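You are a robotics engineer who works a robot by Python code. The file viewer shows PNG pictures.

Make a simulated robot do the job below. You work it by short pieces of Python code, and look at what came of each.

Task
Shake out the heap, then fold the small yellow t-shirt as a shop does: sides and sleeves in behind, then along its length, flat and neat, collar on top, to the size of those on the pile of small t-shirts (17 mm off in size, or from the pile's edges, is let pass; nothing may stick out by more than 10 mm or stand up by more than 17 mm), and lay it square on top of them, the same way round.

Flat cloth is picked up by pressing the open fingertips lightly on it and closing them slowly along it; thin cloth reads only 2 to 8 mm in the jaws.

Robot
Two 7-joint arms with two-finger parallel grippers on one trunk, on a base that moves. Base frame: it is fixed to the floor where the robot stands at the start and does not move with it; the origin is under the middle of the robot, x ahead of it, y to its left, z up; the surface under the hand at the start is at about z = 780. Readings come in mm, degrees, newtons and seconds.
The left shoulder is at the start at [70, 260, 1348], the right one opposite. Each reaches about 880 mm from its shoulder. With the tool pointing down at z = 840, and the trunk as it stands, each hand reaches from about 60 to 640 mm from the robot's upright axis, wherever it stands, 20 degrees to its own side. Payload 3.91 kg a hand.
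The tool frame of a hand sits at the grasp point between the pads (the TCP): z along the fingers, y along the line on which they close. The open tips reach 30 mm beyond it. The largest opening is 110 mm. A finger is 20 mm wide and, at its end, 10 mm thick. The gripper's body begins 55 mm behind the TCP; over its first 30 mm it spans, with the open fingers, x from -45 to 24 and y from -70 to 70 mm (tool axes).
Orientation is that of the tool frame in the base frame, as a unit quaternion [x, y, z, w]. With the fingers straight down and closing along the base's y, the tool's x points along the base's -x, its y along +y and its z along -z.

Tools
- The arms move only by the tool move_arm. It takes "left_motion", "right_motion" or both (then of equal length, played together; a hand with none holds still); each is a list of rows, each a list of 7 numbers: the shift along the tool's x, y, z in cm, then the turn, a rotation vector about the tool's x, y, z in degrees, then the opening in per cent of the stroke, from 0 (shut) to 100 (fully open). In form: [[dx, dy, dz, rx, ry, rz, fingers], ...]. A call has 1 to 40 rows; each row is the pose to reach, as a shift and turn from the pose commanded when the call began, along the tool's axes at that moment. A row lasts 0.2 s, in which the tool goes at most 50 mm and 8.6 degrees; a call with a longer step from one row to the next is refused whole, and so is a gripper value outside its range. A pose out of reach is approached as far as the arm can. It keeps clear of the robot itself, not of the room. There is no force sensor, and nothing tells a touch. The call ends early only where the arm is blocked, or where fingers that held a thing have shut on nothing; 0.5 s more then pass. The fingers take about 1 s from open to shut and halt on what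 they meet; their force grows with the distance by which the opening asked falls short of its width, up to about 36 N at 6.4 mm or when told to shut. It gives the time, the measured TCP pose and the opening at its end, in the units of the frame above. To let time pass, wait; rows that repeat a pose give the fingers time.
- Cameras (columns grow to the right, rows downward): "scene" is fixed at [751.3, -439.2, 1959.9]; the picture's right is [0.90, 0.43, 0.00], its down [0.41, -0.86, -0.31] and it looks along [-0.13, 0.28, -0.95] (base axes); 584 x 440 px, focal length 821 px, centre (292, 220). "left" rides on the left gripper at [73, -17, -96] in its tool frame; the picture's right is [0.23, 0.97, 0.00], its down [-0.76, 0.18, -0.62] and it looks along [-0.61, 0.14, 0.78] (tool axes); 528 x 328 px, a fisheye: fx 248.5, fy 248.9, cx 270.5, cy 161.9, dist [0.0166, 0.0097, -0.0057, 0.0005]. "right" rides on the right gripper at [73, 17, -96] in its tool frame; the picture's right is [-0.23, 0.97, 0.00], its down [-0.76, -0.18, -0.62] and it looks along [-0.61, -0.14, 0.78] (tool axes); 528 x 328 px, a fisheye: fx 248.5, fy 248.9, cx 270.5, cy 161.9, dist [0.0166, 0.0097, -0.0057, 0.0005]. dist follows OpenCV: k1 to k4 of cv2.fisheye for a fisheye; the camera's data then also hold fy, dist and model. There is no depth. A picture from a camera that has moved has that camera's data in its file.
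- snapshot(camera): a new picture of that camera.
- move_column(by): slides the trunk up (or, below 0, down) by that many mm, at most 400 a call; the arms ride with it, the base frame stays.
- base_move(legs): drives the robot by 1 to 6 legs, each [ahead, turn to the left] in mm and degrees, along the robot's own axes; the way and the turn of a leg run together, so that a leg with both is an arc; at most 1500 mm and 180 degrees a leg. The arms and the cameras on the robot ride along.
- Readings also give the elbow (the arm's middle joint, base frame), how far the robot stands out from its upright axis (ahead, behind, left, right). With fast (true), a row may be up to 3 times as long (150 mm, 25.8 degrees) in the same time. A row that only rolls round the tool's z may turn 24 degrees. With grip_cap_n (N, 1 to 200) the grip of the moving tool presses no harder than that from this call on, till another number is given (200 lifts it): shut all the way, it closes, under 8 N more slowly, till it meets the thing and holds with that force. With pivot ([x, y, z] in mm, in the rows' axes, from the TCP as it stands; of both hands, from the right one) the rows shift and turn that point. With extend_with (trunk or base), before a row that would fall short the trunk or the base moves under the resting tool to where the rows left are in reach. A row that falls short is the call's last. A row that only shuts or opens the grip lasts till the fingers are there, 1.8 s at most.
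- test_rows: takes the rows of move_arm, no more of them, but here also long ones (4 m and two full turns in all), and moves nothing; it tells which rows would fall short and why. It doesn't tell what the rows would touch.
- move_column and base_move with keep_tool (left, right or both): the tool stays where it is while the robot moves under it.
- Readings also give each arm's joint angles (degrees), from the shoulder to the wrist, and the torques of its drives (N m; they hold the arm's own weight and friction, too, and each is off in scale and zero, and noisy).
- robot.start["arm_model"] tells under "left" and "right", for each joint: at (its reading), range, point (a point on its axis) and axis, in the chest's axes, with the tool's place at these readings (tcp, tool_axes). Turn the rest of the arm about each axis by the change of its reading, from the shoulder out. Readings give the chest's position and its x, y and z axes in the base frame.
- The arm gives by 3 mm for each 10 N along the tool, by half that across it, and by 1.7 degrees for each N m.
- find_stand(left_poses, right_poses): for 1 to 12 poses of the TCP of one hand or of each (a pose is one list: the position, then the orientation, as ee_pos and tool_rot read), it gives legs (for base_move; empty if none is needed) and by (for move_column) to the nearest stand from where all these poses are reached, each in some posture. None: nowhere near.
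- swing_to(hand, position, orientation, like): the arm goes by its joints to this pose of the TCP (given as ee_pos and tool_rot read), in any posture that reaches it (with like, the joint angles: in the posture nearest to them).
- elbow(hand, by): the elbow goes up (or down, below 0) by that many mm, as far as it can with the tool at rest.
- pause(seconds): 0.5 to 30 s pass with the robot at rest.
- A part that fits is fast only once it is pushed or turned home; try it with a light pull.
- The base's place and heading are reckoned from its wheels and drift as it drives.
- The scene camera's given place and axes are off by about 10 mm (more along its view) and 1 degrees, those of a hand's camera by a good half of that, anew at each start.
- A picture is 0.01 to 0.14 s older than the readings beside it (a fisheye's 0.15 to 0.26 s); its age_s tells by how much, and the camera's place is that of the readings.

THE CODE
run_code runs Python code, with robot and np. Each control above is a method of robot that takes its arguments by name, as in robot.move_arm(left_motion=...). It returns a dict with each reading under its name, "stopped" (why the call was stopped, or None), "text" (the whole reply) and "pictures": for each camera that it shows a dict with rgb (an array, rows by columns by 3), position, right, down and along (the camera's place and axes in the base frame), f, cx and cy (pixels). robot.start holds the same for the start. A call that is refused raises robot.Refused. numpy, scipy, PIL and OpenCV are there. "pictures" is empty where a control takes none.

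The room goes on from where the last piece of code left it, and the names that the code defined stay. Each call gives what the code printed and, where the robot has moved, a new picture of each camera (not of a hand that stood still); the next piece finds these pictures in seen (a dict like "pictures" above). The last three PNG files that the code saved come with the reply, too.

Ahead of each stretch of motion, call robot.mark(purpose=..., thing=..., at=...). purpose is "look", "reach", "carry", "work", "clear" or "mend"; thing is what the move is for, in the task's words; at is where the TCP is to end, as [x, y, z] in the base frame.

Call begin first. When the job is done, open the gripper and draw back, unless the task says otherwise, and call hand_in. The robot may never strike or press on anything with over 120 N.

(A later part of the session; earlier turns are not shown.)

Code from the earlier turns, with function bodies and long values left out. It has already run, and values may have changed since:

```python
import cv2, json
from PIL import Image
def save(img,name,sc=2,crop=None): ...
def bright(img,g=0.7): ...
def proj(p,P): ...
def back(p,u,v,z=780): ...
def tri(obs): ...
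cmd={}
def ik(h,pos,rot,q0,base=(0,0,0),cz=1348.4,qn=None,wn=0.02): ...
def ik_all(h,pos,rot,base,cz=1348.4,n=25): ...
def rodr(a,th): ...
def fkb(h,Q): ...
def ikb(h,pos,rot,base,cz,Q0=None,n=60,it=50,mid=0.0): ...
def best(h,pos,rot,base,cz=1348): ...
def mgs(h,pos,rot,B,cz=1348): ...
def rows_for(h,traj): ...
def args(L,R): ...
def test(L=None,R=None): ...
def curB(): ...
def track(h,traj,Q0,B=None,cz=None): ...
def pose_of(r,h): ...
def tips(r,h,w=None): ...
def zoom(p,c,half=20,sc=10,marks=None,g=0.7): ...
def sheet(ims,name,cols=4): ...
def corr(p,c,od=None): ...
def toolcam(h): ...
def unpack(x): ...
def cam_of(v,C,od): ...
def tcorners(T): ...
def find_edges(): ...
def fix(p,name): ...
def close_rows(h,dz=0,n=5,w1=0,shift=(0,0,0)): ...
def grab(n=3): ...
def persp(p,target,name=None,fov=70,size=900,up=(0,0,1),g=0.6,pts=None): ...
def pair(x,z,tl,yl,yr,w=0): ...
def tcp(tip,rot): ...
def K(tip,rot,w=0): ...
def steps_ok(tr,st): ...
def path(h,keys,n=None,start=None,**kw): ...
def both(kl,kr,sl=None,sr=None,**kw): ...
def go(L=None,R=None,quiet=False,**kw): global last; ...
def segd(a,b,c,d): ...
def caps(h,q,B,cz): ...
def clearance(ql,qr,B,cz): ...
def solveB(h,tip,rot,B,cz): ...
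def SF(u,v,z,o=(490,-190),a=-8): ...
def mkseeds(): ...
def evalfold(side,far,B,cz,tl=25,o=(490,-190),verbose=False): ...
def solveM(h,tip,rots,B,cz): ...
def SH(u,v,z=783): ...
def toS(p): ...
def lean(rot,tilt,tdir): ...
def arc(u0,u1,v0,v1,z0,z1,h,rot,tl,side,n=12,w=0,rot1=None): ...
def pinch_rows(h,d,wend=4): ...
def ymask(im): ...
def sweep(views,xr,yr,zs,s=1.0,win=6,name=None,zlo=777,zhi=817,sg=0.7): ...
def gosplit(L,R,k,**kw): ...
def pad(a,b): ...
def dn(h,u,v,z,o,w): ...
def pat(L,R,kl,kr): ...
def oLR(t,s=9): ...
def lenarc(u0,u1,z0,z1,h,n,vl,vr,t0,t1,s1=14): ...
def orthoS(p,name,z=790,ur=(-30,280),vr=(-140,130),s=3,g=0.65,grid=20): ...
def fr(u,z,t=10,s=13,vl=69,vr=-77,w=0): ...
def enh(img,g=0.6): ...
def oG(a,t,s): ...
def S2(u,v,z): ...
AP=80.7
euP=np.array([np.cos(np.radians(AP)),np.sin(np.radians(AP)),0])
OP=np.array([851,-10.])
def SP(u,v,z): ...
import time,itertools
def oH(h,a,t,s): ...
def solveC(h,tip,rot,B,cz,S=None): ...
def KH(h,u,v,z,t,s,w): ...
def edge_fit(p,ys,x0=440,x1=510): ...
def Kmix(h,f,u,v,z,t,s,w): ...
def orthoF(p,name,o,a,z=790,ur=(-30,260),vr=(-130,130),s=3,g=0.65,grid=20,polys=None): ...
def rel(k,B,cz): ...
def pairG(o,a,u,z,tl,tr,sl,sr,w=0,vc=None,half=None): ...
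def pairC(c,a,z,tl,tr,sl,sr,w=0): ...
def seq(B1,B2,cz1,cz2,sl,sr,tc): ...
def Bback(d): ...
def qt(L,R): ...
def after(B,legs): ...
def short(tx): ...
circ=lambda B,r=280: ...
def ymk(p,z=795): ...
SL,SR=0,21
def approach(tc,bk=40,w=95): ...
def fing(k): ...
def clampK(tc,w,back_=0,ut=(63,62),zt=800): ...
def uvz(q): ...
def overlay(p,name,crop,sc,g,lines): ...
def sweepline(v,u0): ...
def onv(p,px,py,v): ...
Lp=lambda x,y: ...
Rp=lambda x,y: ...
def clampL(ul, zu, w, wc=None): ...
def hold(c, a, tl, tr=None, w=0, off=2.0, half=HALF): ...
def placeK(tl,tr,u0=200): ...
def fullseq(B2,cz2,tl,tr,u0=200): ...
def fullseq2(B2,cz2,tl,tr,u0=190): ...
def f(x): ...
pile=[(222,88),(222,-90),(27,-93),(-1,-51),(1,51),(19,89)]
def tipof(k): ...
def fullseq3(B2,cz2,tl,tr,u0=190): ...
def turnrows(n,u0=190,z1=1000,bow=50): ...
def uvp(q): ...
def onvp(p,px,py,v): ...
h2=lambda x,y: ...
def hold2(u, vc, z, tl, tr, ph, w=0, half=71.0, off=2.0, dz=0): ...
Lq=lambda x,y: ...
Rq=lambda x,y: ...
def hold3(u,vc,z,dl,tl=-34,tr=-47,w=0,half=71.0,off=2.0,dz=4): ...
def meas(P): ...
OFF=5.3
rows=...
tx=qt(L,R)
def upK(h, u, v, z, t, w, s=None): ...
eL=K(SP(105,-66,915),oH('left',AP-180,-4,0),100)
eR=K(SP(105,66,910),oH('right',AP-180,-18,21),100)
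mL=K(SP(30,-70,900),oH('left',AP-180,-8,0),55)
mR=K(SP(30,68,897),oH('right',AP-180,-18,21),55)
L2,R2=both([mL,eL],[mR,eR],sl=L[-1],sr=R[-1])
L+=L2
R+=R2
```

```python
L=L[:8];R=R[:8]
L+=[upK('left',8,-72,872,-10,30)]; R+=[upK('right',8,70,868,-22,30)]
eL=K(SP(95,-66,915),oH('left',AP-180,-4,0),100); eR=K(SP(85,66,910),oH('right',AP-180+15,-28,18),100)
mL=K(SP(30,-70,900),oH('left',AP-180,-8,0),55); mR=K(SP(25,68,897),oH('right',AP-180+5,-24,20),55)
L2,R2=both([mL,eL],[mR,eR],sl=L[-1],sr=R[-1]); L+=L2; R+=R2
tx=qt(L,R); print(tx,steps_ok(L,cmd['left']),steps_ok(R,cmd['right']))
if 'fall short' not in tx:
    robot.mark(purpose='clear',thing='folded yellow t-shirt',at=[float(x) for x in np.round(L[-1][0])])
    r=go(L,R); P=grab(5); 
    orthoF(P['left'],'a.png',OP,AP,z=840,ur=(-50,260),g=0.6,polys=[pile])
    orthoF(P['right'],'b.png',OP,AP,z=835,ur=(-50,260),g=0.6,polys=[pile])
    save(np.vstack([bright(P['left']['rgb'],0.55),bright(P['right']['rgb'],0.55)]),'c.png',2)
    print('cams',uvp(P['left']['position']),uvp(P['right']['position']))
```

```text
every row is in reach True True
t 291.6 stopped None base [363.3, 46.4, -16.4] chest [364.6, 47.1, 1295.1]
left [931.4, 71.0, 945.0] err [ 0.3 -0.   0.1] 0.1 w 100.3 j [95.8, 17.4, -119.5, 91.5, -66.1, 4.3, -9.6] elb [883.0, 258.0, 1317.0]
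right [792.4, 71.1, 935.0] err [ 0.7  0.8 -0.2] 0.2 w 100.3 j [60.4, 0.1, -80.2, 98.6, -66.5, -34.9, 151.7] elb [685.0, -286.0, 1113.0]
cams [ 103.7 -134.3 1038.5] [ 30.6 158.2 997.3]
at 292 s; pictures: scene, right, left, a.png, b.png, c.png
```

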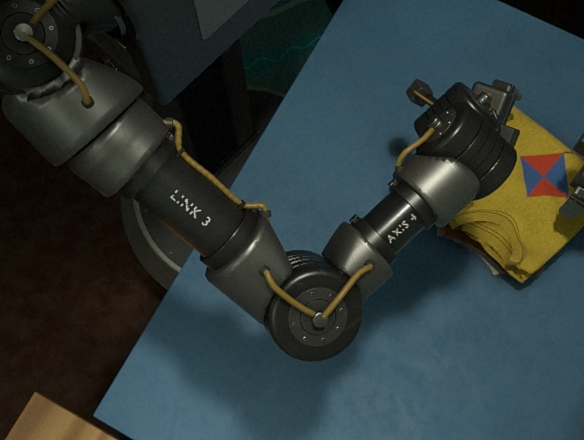

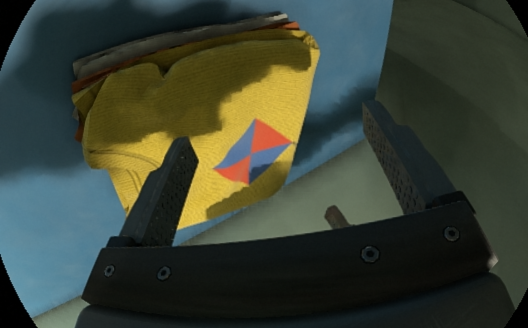

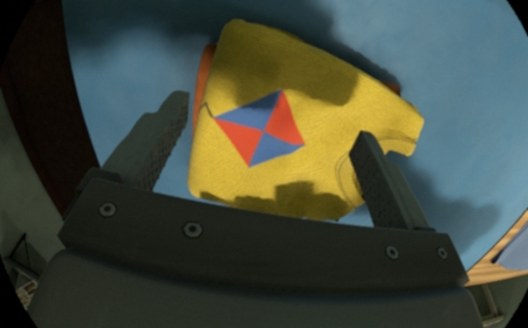

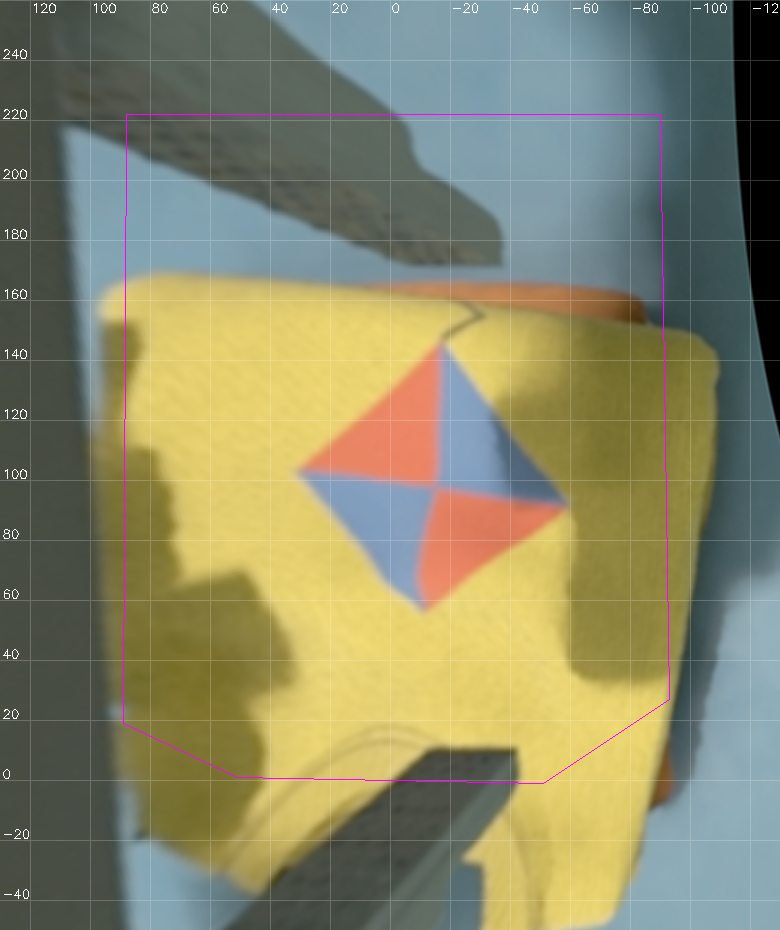

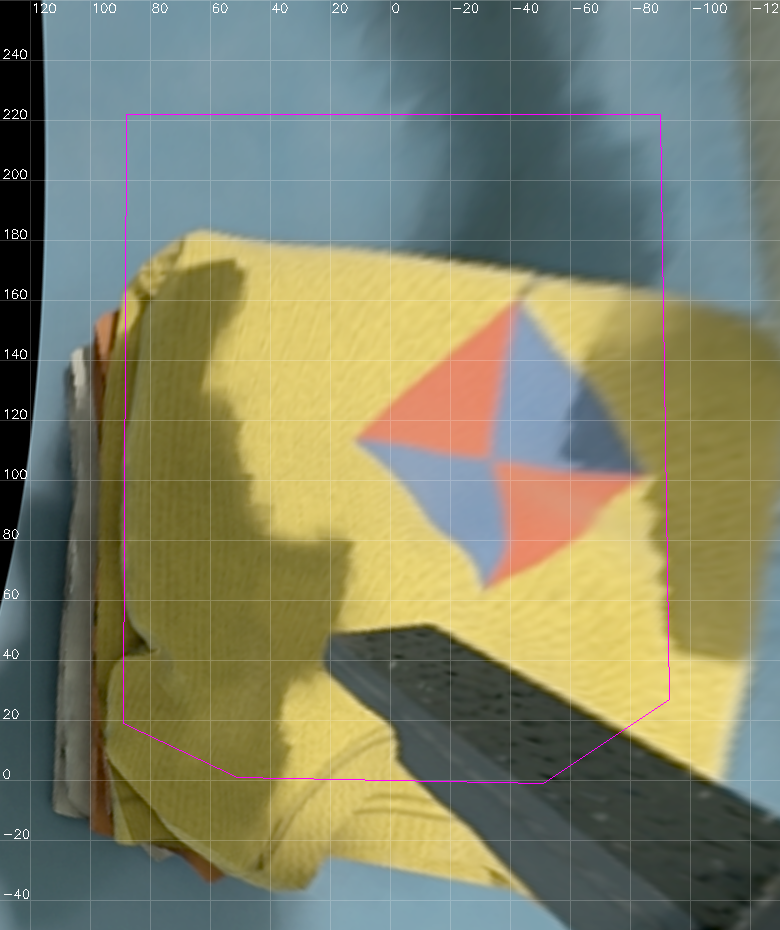

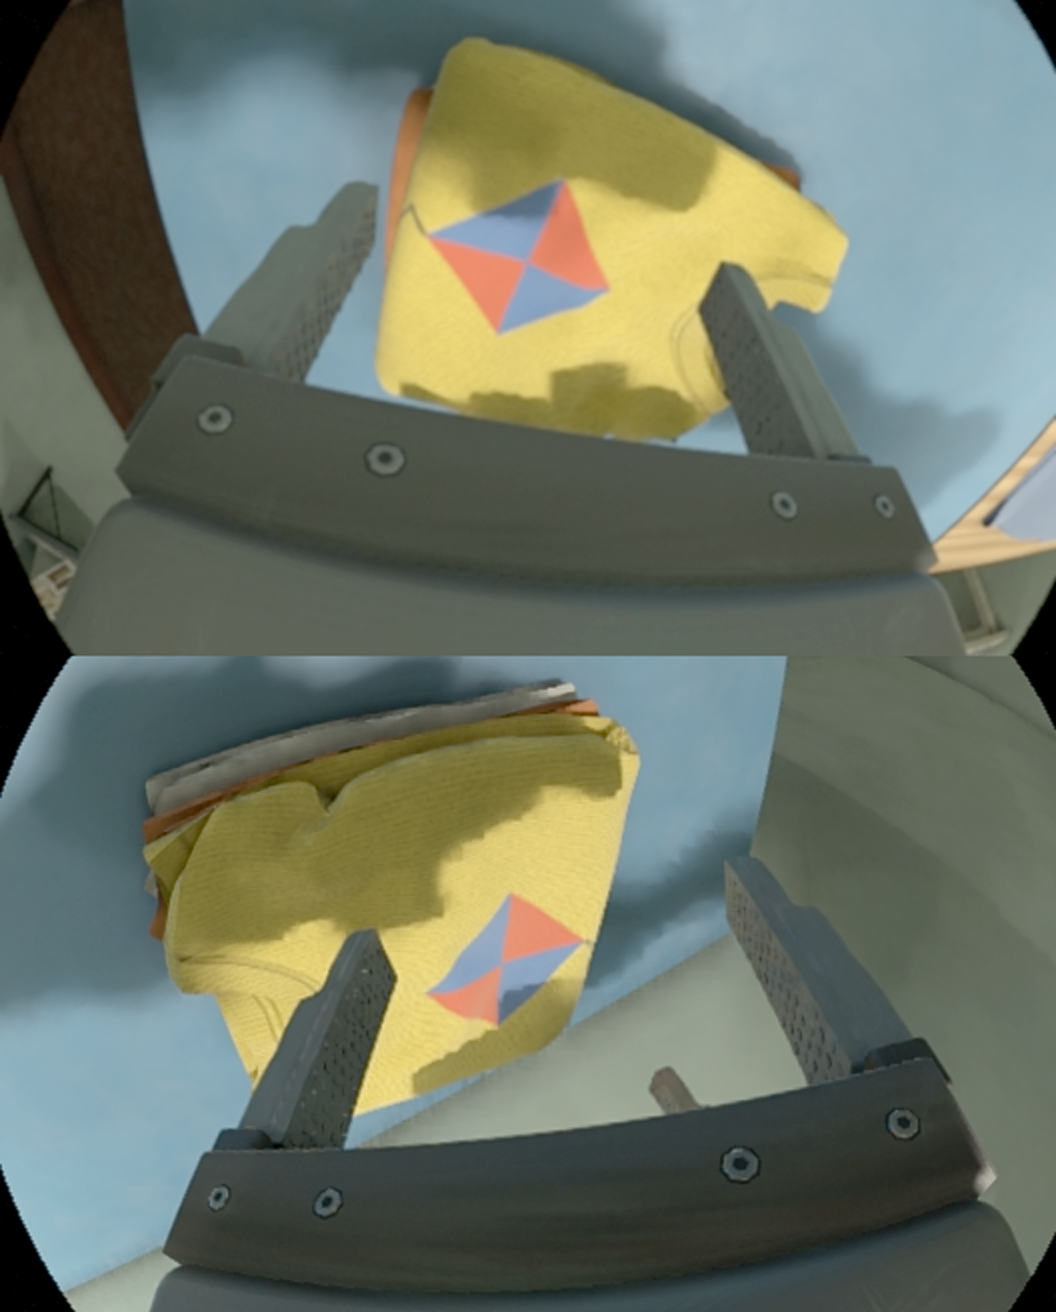

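```python
P=grab(6); PM=P
orthoF(P['scene'],'a.png',OP,AP,z=813,ur=(-100,240),g=0.6,polys=[pile])
save(enh(P['right']['rgb'],0.55),'b.png',4,(55,0,335,240))
save(enh(P['left']['rgb'],0.55),'c.png',4,(170,5,440,235))
```

```text
at 292 s; pictures: a.png, b.png, c.png
```

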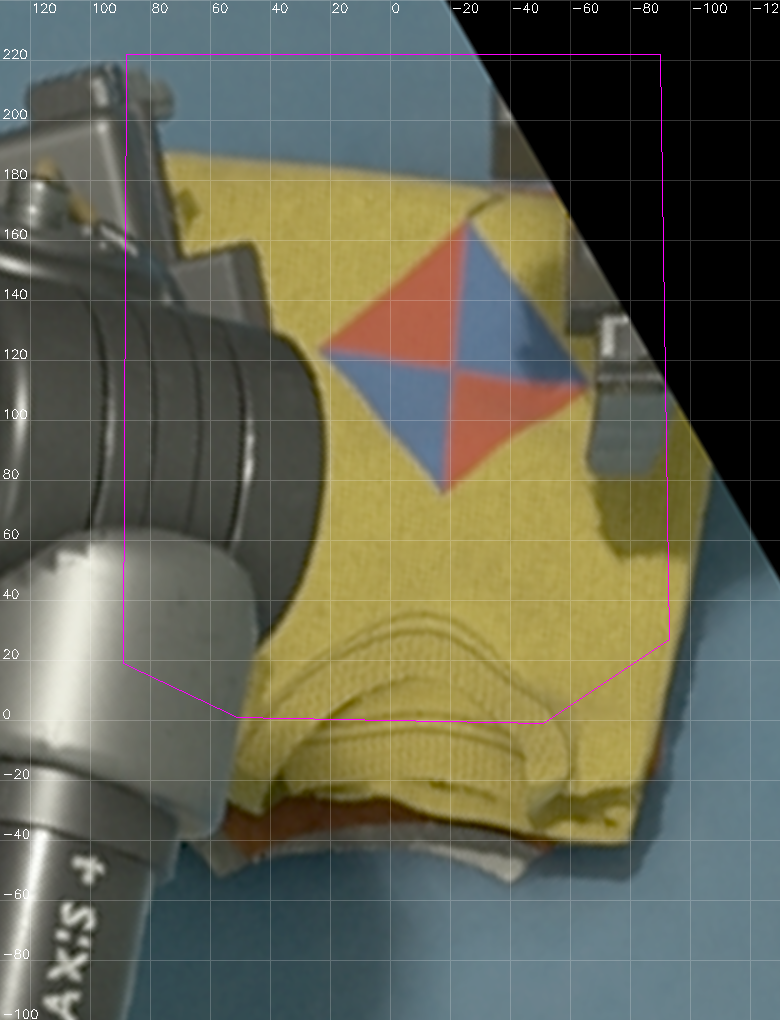

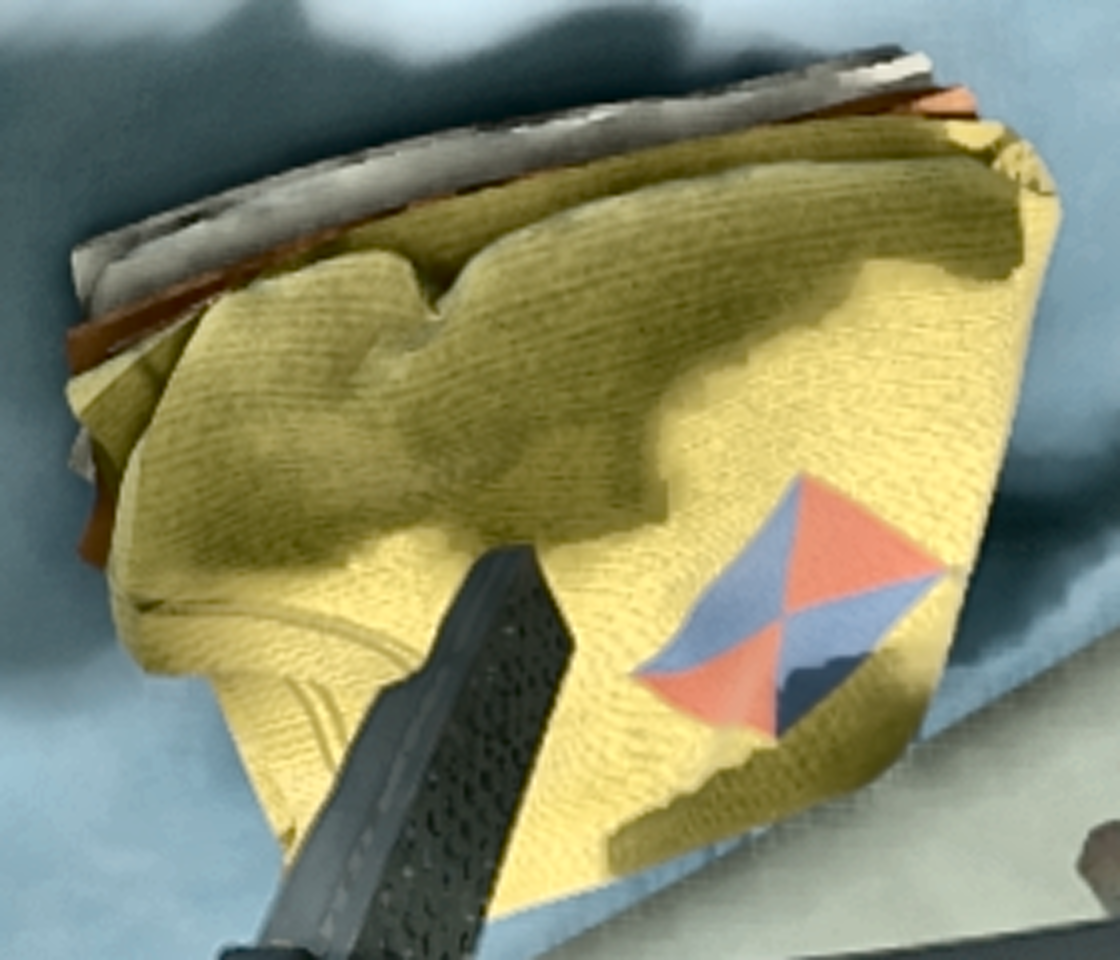

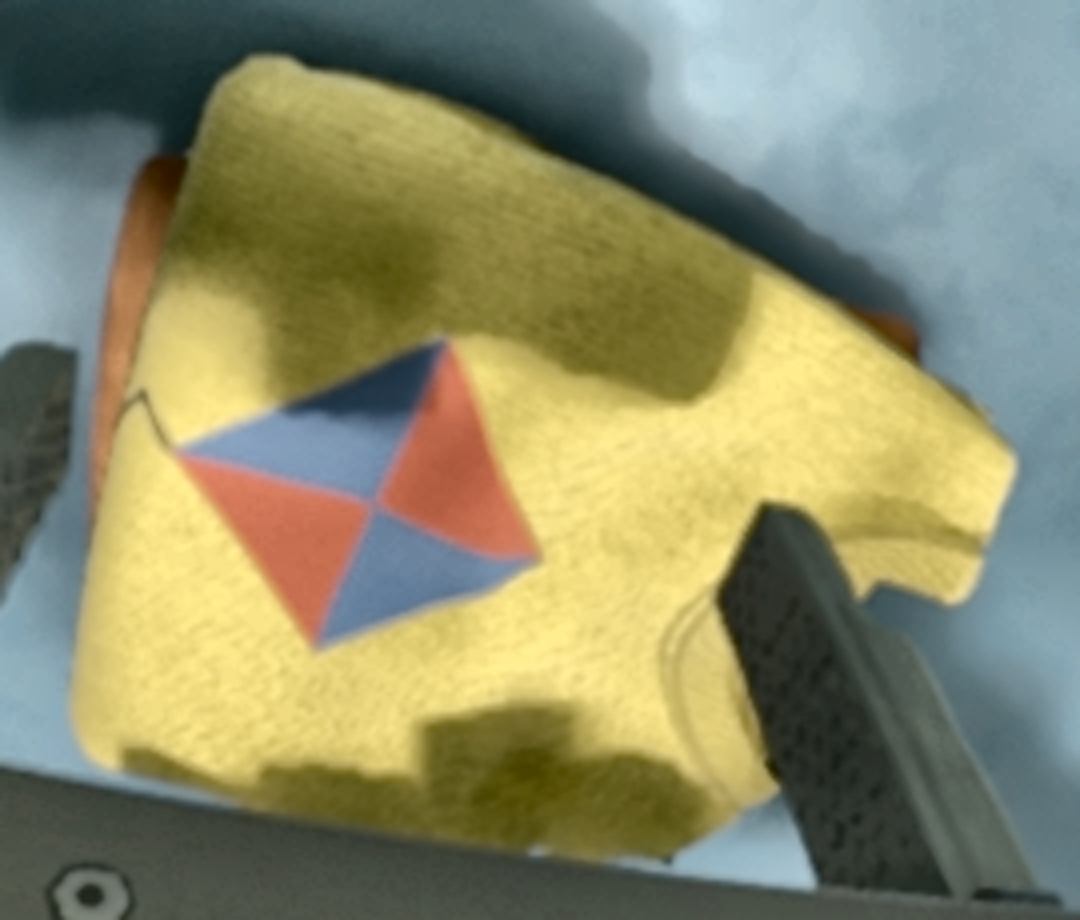

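```python
Lq=lambda x,y:(170+x/4-0.375,5+y/4-0.375); Rq=lambda x,y:(55+x/4-0.375,y/4-0.375)
def Sq(x,y,z=813,u1=240,v1=130): return tuple(proj(P['scene'],SP(u1-y/3,v1-x/3,z)))
obs={'fold vtx':((178,452),(948,572),(468,217)),'near vtx':((318,651),(803,473),(319,348)),'collar vtx':((541,559),(636,674),(443,494)),'far vtx':((447,340),(777,740),(590,388)),'centre':((375,504),(783,618),(455,370))}
for n,(a,b,c) in obs.items():
    X,e=tri([(P['left'],*Lq(*a)),(P['right'],*Rq(*b))]); s=Sq(*c); print(n,uvp(X),e,'scene at that z',uvp(back(P['scene'],*s,X[2])))
for n,a,c in (('far shoulder',(1016,462),(632,842)),('far neck',(962,602),(535,822)),('collar front',(660,660),(415,612))):
    X,e=tri([(P['left'],*Lq(*a)),(P['scene'],*Sq(*c))]); print(n,uvp(X),e)
for n,b,c in (('near neck',(150,672),(258,815)),('orange near neck',(82,562),(252,855)),('gray near neck',(70,467),(222,876))):
    X,e=tri([(P['right'],*Rq(*b)),(P['scene'],*Sq(*c))]); print(n,uvp(X),e)
Z,c=sweep([P['left'],P['right'],P['scene']],(740,1000),(-90,210),np.arange(800,880,1.0),name='a.png',zlo=812,zhi=872)
```

```text
fold vtx [144.7 -22.7 851.5] [array([-2.5,  0.6]), array([-2.1,  0.6])] scene at that z [147.1 -24.1 851.5]
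near vtx [104.4  24.7 849.6] [array([-2.2,  0.3]), array([-2.4,  1. ])] scene at that z [105.9  23.9 849.6]
collar vtx [ 60.  -16.7 848.7] [array([-2.3, -0.2]), array([-1.8,  1.3])] scene at that z [ 59.2 -16.2 848.7]
far vtx [ 93.7 -62.6 850.6] [array([-2.,  0.]), array([-1.2,  0.8])] scene at that z [ 92.5 -63.5 850.6]
centre [ 99.2 -19.4 847.7] [array([-1.9,  0.1]), array([-1.5,  0.8])] scene at that z [ 99.7 -20.1 847.7]
far shoulder [-48.7 -75.4 838.8] [array([ 2.1, -2.1]), array([-1.3, -1.7])]
far neck [-46.3 -42.3 852.7] [array([ 2.9, -2.5]), array([-1.4, -2.4])]
collar front [ 21.1  -4.5 854.6] [array([ 2.9, -1.9]), array([-0.5, -2.3])]
near neck [-36.7  39.3 841.6] [array([-7.7, -2.8]), array([ 4.6, -1.1])]
orange near neck [-44.   45.3 812.1] [array([-1. , -0.5]), array([ 0.7, -0.1])]
gray near neck [-43.4  55.6 789.9] [array([-1. , -0.6]), array([ 0.8, -0.1])]
at 292 s; pictures: a.png
```

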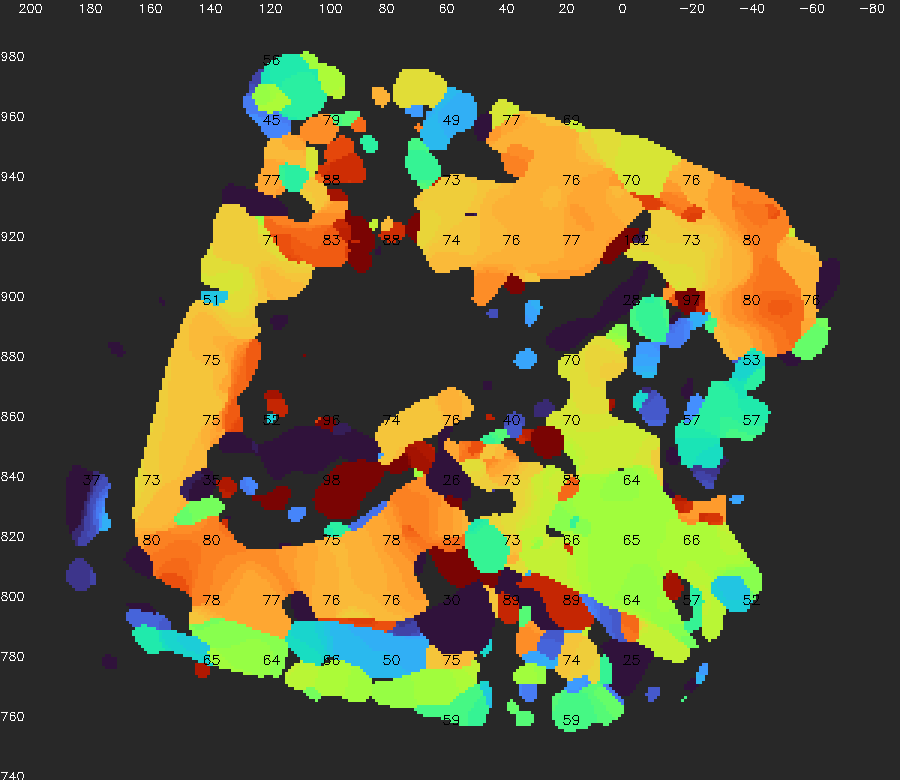

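```python
orthoF(P['left'],'a.png',OP,AP,z=846,ur=(40,220),vr=(-135,0),s=5,g=0.55,grid=10)
orthoF(P['left'],'b.png',OP,AP,z=813,ur=(40,220),vr=(-135,0),s=5,g=0.55,grid=10)
TF=58
def loK(u,v,z,w,t=TF,s=-5,a=AP-180,wc=None):
    # left hand from the fold side; pose by the inner tip edge of the lower (fold-side) finger
    o=oH('left',a,t,s); e1=np.array([np.cos(np.radians(a)),np.sin(np.radians(a)),0]); yv=e1*np.cos(np.radians(t))+np.array([0,0,np.sin(np.radians(t))])
    return K(SP(u,v,z)+yv*w/2,o,w if wc is None else wc)
for t in (50,58,65):
    ks=[K(SP(170,-85,895),oH('left',AP-180,t*0.5,-3),85),loK(205,-96,815,70,t),loK(165,-96,801,70,t),loK(127,-96,800,70,t),loK(127,-96,830,10,t),loK(145,-79,838,10,t)]
    print(t,short(qt(ks,None)),'camera x',[int((k[0]+k[1].apply([100,-10,-110]))[0]) for k in ks])
```

```text
50 every row is in reach camera x [1065, 1080, 1074, 1068, 1071, 1057]
58 every row is in reach camera x [1066, 1083, 1076, 1070, 1073, 1059]
65 every row is in reach camera x [1067, 1085, 1078, 1072, 1074, 1060]
at 292 s; pictures: scene, a.png, b.png
```

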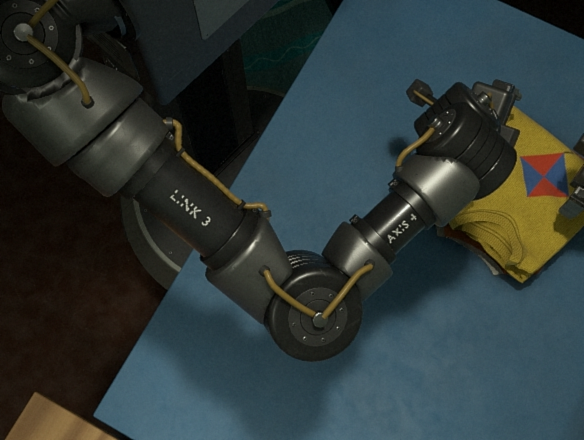

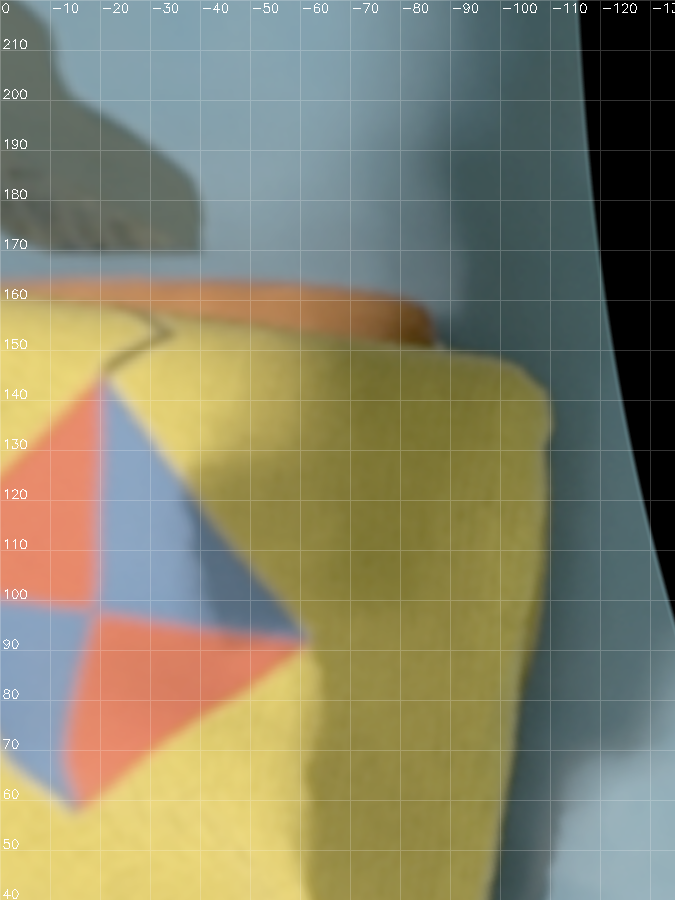

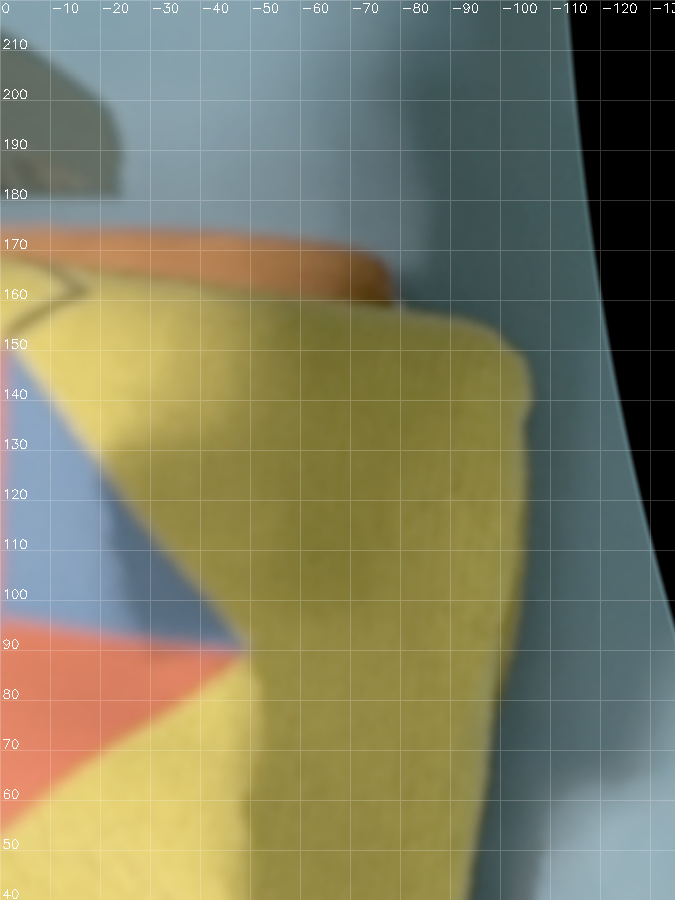

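```python
SF_=-8
ks=[K(SP(140,-84,900),oH('left',AP-180,24,-5),85),loK(182,-96,838,70,50,SF_),loK(170,-97,806,70,58,SF_)]
L=path('left',ks,v=36,w=7)
tx=qt(L+[loK(127,-97,800,70,58,SF_)],None); print(tx,len(L),'camera x',max(int((k[0]+k[1].apply([95,-10,-110]))[0]) for k in L))
for k in L: print([uvp(k[0]+k[1].apply([0,s*k[2]/2,30])) for s in (1,-1)])
if 'fall short' not in tx:
    robot.mark(purpose='mend',thing='far fold corner of the yellow t-shirt (lies askew on the pile)',at=[float(x) for x in np.round(loK(127,-97,830,10,58,SF_)[0])])
    r=go(L); P=grab(4)
    save(enh(P['left']['rgb'],0.55),'a.png',2)
    save(bright(P['scene']['rgb'],0.6),'b.png',4,(400,70,584,300))
```

```text
every row is in reach 12 camera x 1066
[array([ 50.5, -67.8, 913.2]), array([149.2, -67.6, 916. ])]
[array([ 63.2, -71.8, 916.1]), array([158.6, -71.4, 909.3])]
[array([ 75.2, -75.6, 917.5]), array([166.5, -75.1, 901.8])]
[array([ 86.4, -79.2, 918. ]), array([172.7, -78.8, 894.1])]
[array([ 96.5, -82.5, 917.6]), array([177.2, -82.3, 886.4])]
[array([105.8, -85.6, 916.7]), array([180.2, -85.5, 879. ])]
[array([115.8, -89. , 914. ]), array([183.2, -88.8, 870.9])]
[array([125.2, -92.3, 909.1]), array([185.4, -92.1, 861.5])]
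[array([132.8, -94.8, 901.9]), array([185.5, -94.6, 850.8])]
[array([136.9, -96. , 892. ]), array([182.2, -96. , 838.4])]
[array([134.9, -96.6, 874.7]), array([174.4, -96.6, 817. ])]
[array([132.9, -97. , 865.4]), array([170., -97., 806.])]
t 294.5 stopped None base [363.3, 46.4, -16.4] chest [364.5, 47.4, 1294.8]
left [970.4, 149.7, 851.2] err [-0.8  0.4 -0.2] 0.2 w 70.3 j [62.6, 49.4, -107.2, 76.7, -5.5, 32.0, -42.1] elb [805.0, 468.0, 1162.9]
right [792.5, 71.2, 935.1] err [ 0.8  0.9 -0.1] 0.0 w 100.3 j [60.4, 0.1, -80.2, 98.7, -66.5, -34.9, 151.8] elb [685.0, -287.0, 1112.0]
at 294 s; pictures: scene, left, a.png, b.png
```

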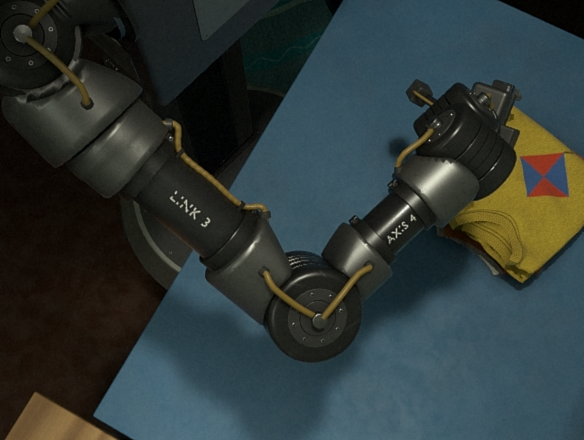

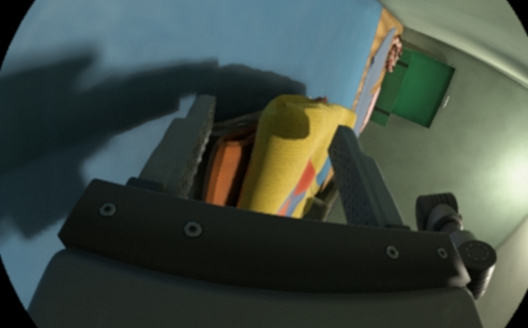

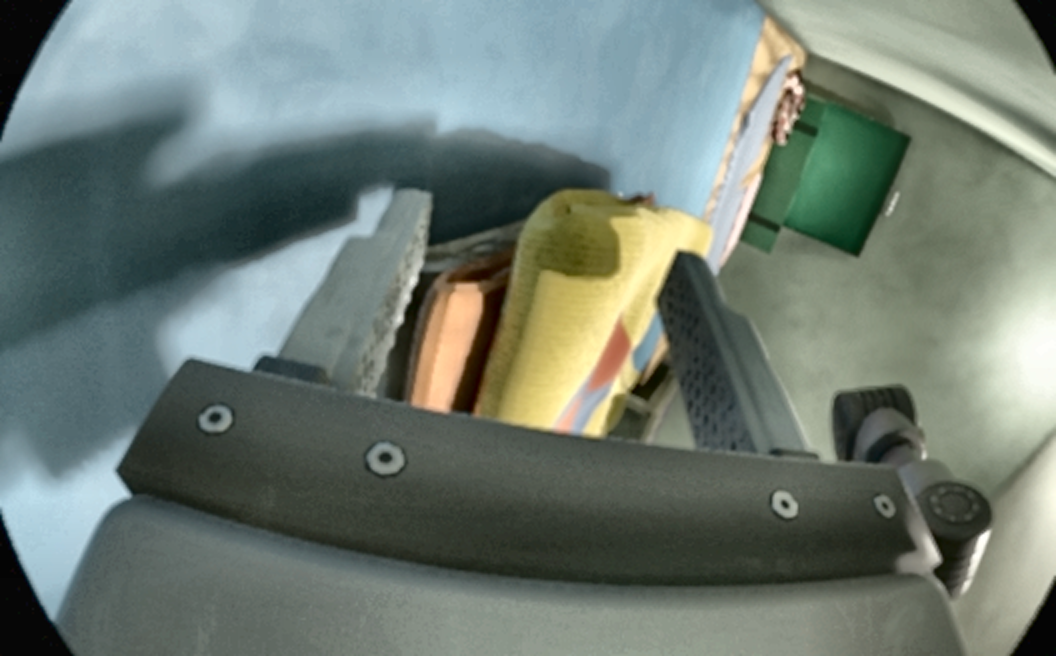

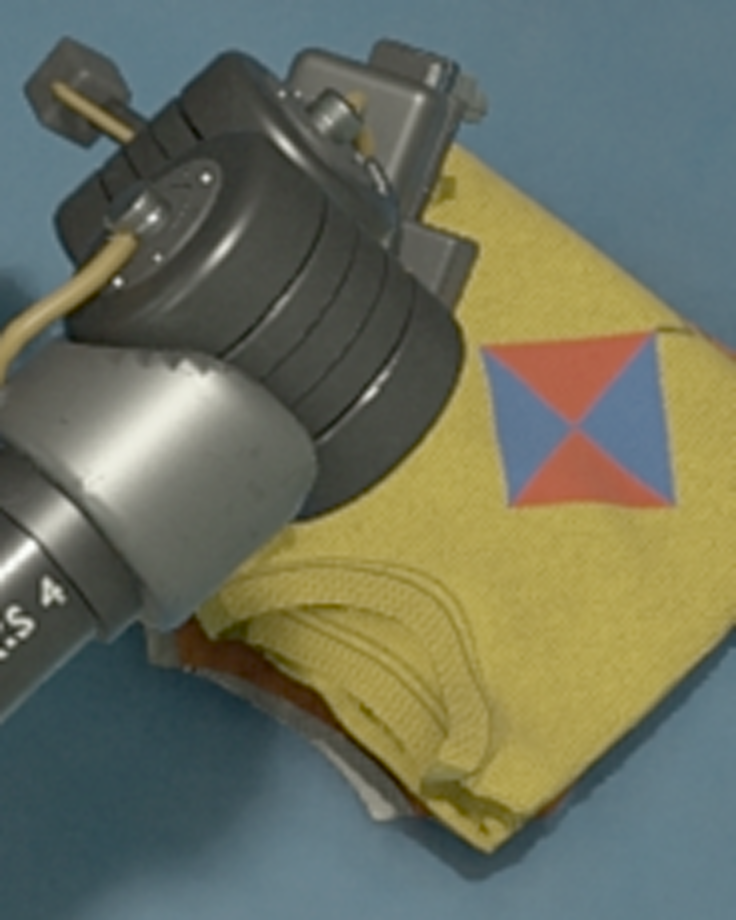

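```python
PN=P
print(uvp(P['left']['position']))
def overlay2(p,name,crop,sc,img,lines):
    im=cv2.resize(img,None,fx=sc,fy=sc,interpolation=cv2.INTER_CUBIC)
    for pts,col in lines:
        uv=(proj(p,np.array(pts)[None])[0]+0.5)*sc
        cv2.polylines(im,[np.round(uv).astype(np.int32)],False,col,1)
        for q in uv[::2]: cv2.circle(im,tuple(int(x) for x in np.round(q)),2,col,-1)
    x0,y0,x1,y1=[c*sc for c in crop]; Image.fromarray(im[y0:y1,x0:x1]).save(name)
ln=lambda v,z:[SP(u,v,z) for u in range(170,89,-10)]
overlay2(P['left'],'a.png',(180,70,360,225),6,enh(P['left']['rgb'],0.5),[(ln(-79,813),(255,0,0)),(ln(-79,790),(255,0,255)),(ln(-79,777),(0,0,255)),(ln(-106,816),(0,255,0)),(ln(-106,850),(0,255,255))])
```

```text
[ 272.  -146.4  889.9]
at 294 s; pictures: a.png
```

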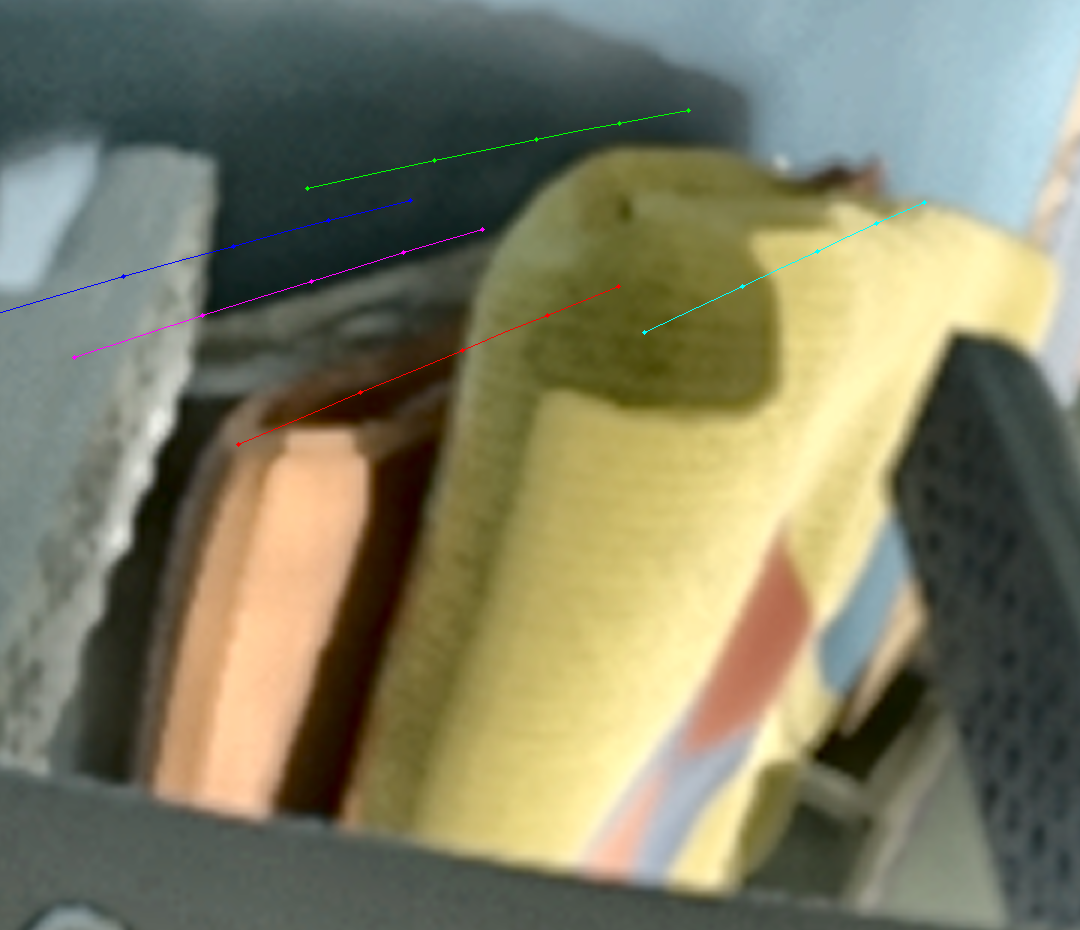

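```python
VF=-95.5
L=[loK(158,VF-0.7,805,69,58,SF_),loK(141,VF,804,68,58,SF_),loK(130,VF,804,68,58,SF_),loK(127,VF,804,68,58,SF_)]
for w,z in ((56,809),(44,814),(33,819),(23,823),(14,827)): L.append(loK(127,VF,z,w,58,SF_))
L+=[loK(127,VF,829,10,58,SF_,wc=0)]*3
tx=qt(L,None); print(tx)
if 'fall short' not in tx:
    r=go(L); P=grab(4)
    save(enh(P['left']['rgb'],0.55),'a.png',2)
    save(bright(P['right']['rgb'],0.55),'b.png',3,(40,0,400,260))
```

```text
every row is in reach
t 296.9 stopped None base [363.3, 46.4, -16.4] chest [364.6, 47.3, 1294.8]
left [965.0, 122.5, 849.0] err [-0.3 -0.3  0. ] 0.1 w 8.2 j [61.9, 47.2, -106.0, 77.9, -5.9, 28.7, -41.6] elb [809.0, 456.0, 1156.0]
right [792.5, 71.1, 935.0] err [ 0.8  0.8 -0.2] 0.1 w 100.3 j [60.4, 0.1, -80.2, 98.7, -66.5, -34.9, 151.8] elb [685.0, -287.0, 1112.0]
at 297 s; pictures: scene, left, a.png, b.png
```

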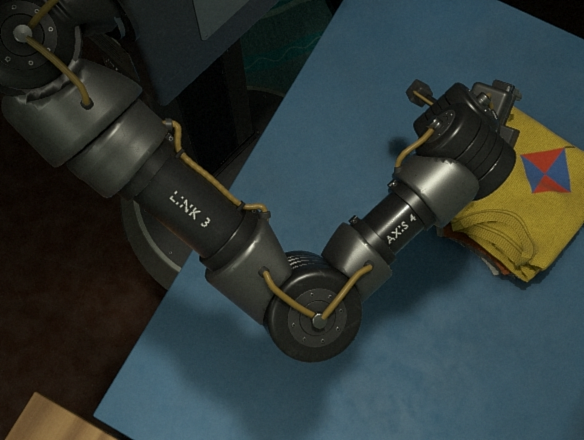

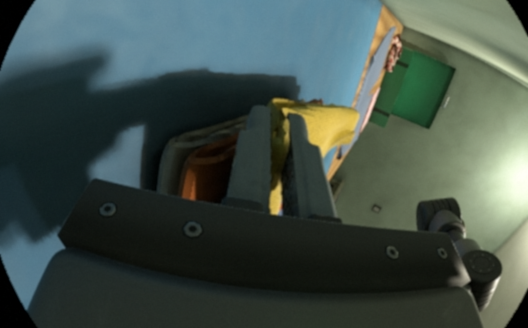

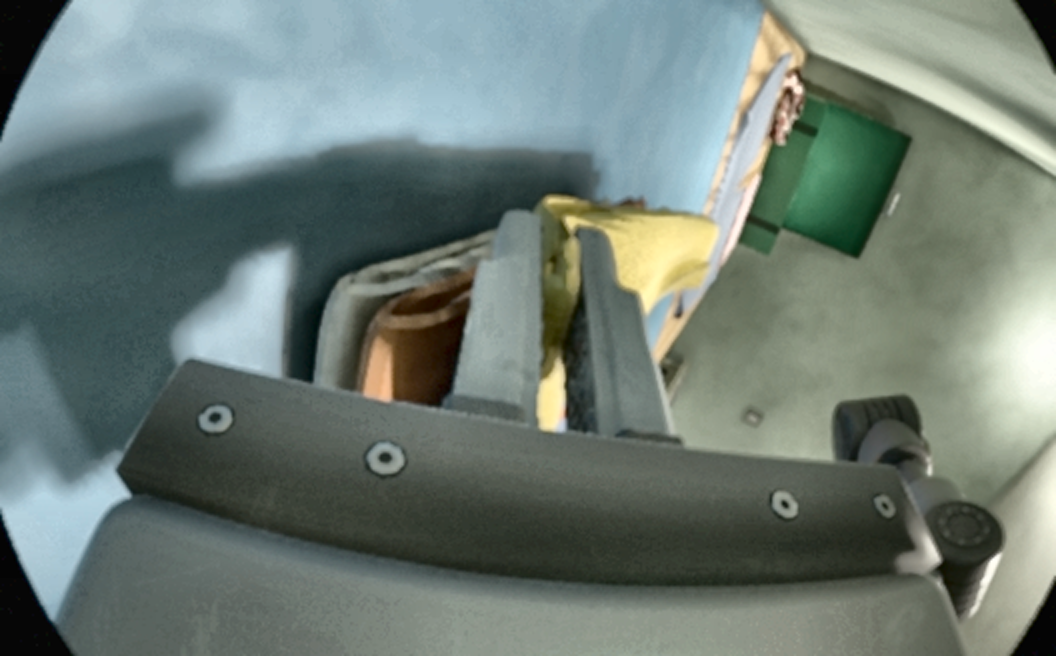

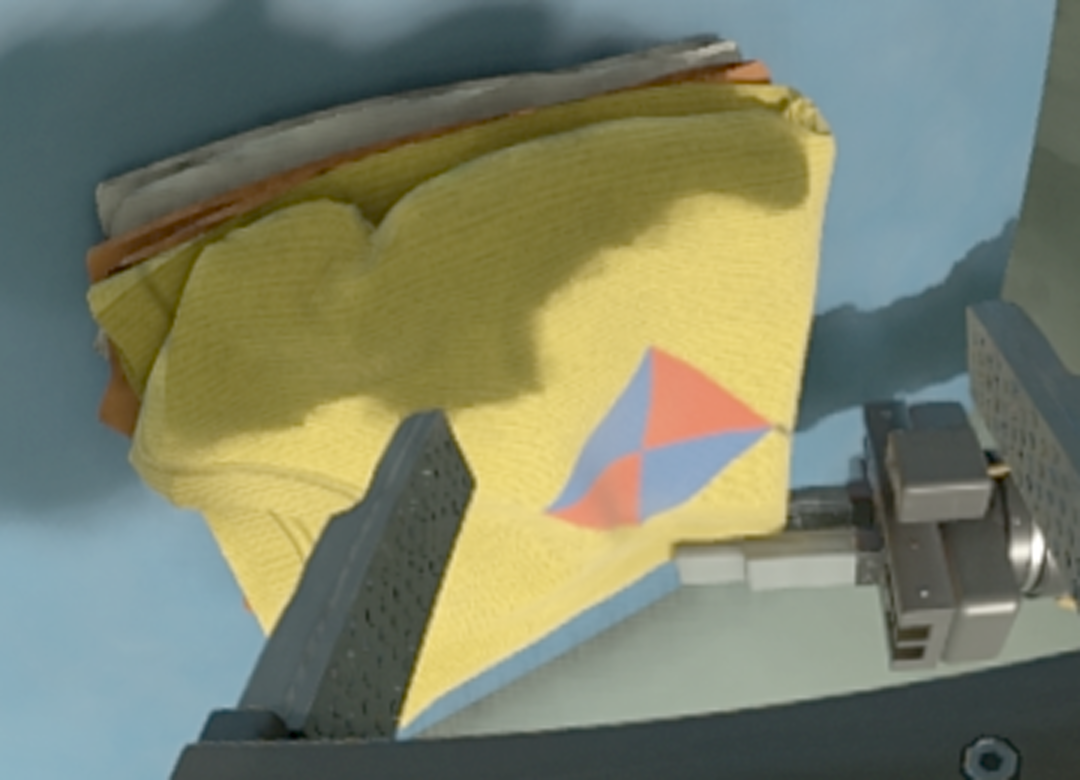

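```python
def pileP(du,dv,da): 
    c,s=np.cos(np.radians(da)),np.sin(np.radians(da)); return [(du+u*c-v*s,dv+u*s+v*c) for u,v in ((222,85),(222,-84),(30,-89),(2,-51),(2,48),(28,88))]
pileN=pileP(-45,-2.5,2)
orthoF(P['scene'],'a.png',OP,AP,z=848,ur=(-100,240),g=0.6,polys=[pileN])
orthoF(PM['scene'],'b.png',OP,AP,z=848,ur=(-100,240),g=0.6,polys=[pileN])
orthoF(P['right'],'c.png',OP,AP,z=813,ur=(-100,240),g=0.6,polys=[pileN])
```

```text
at 297 s; pictures: a.png, b.png, c.png
```

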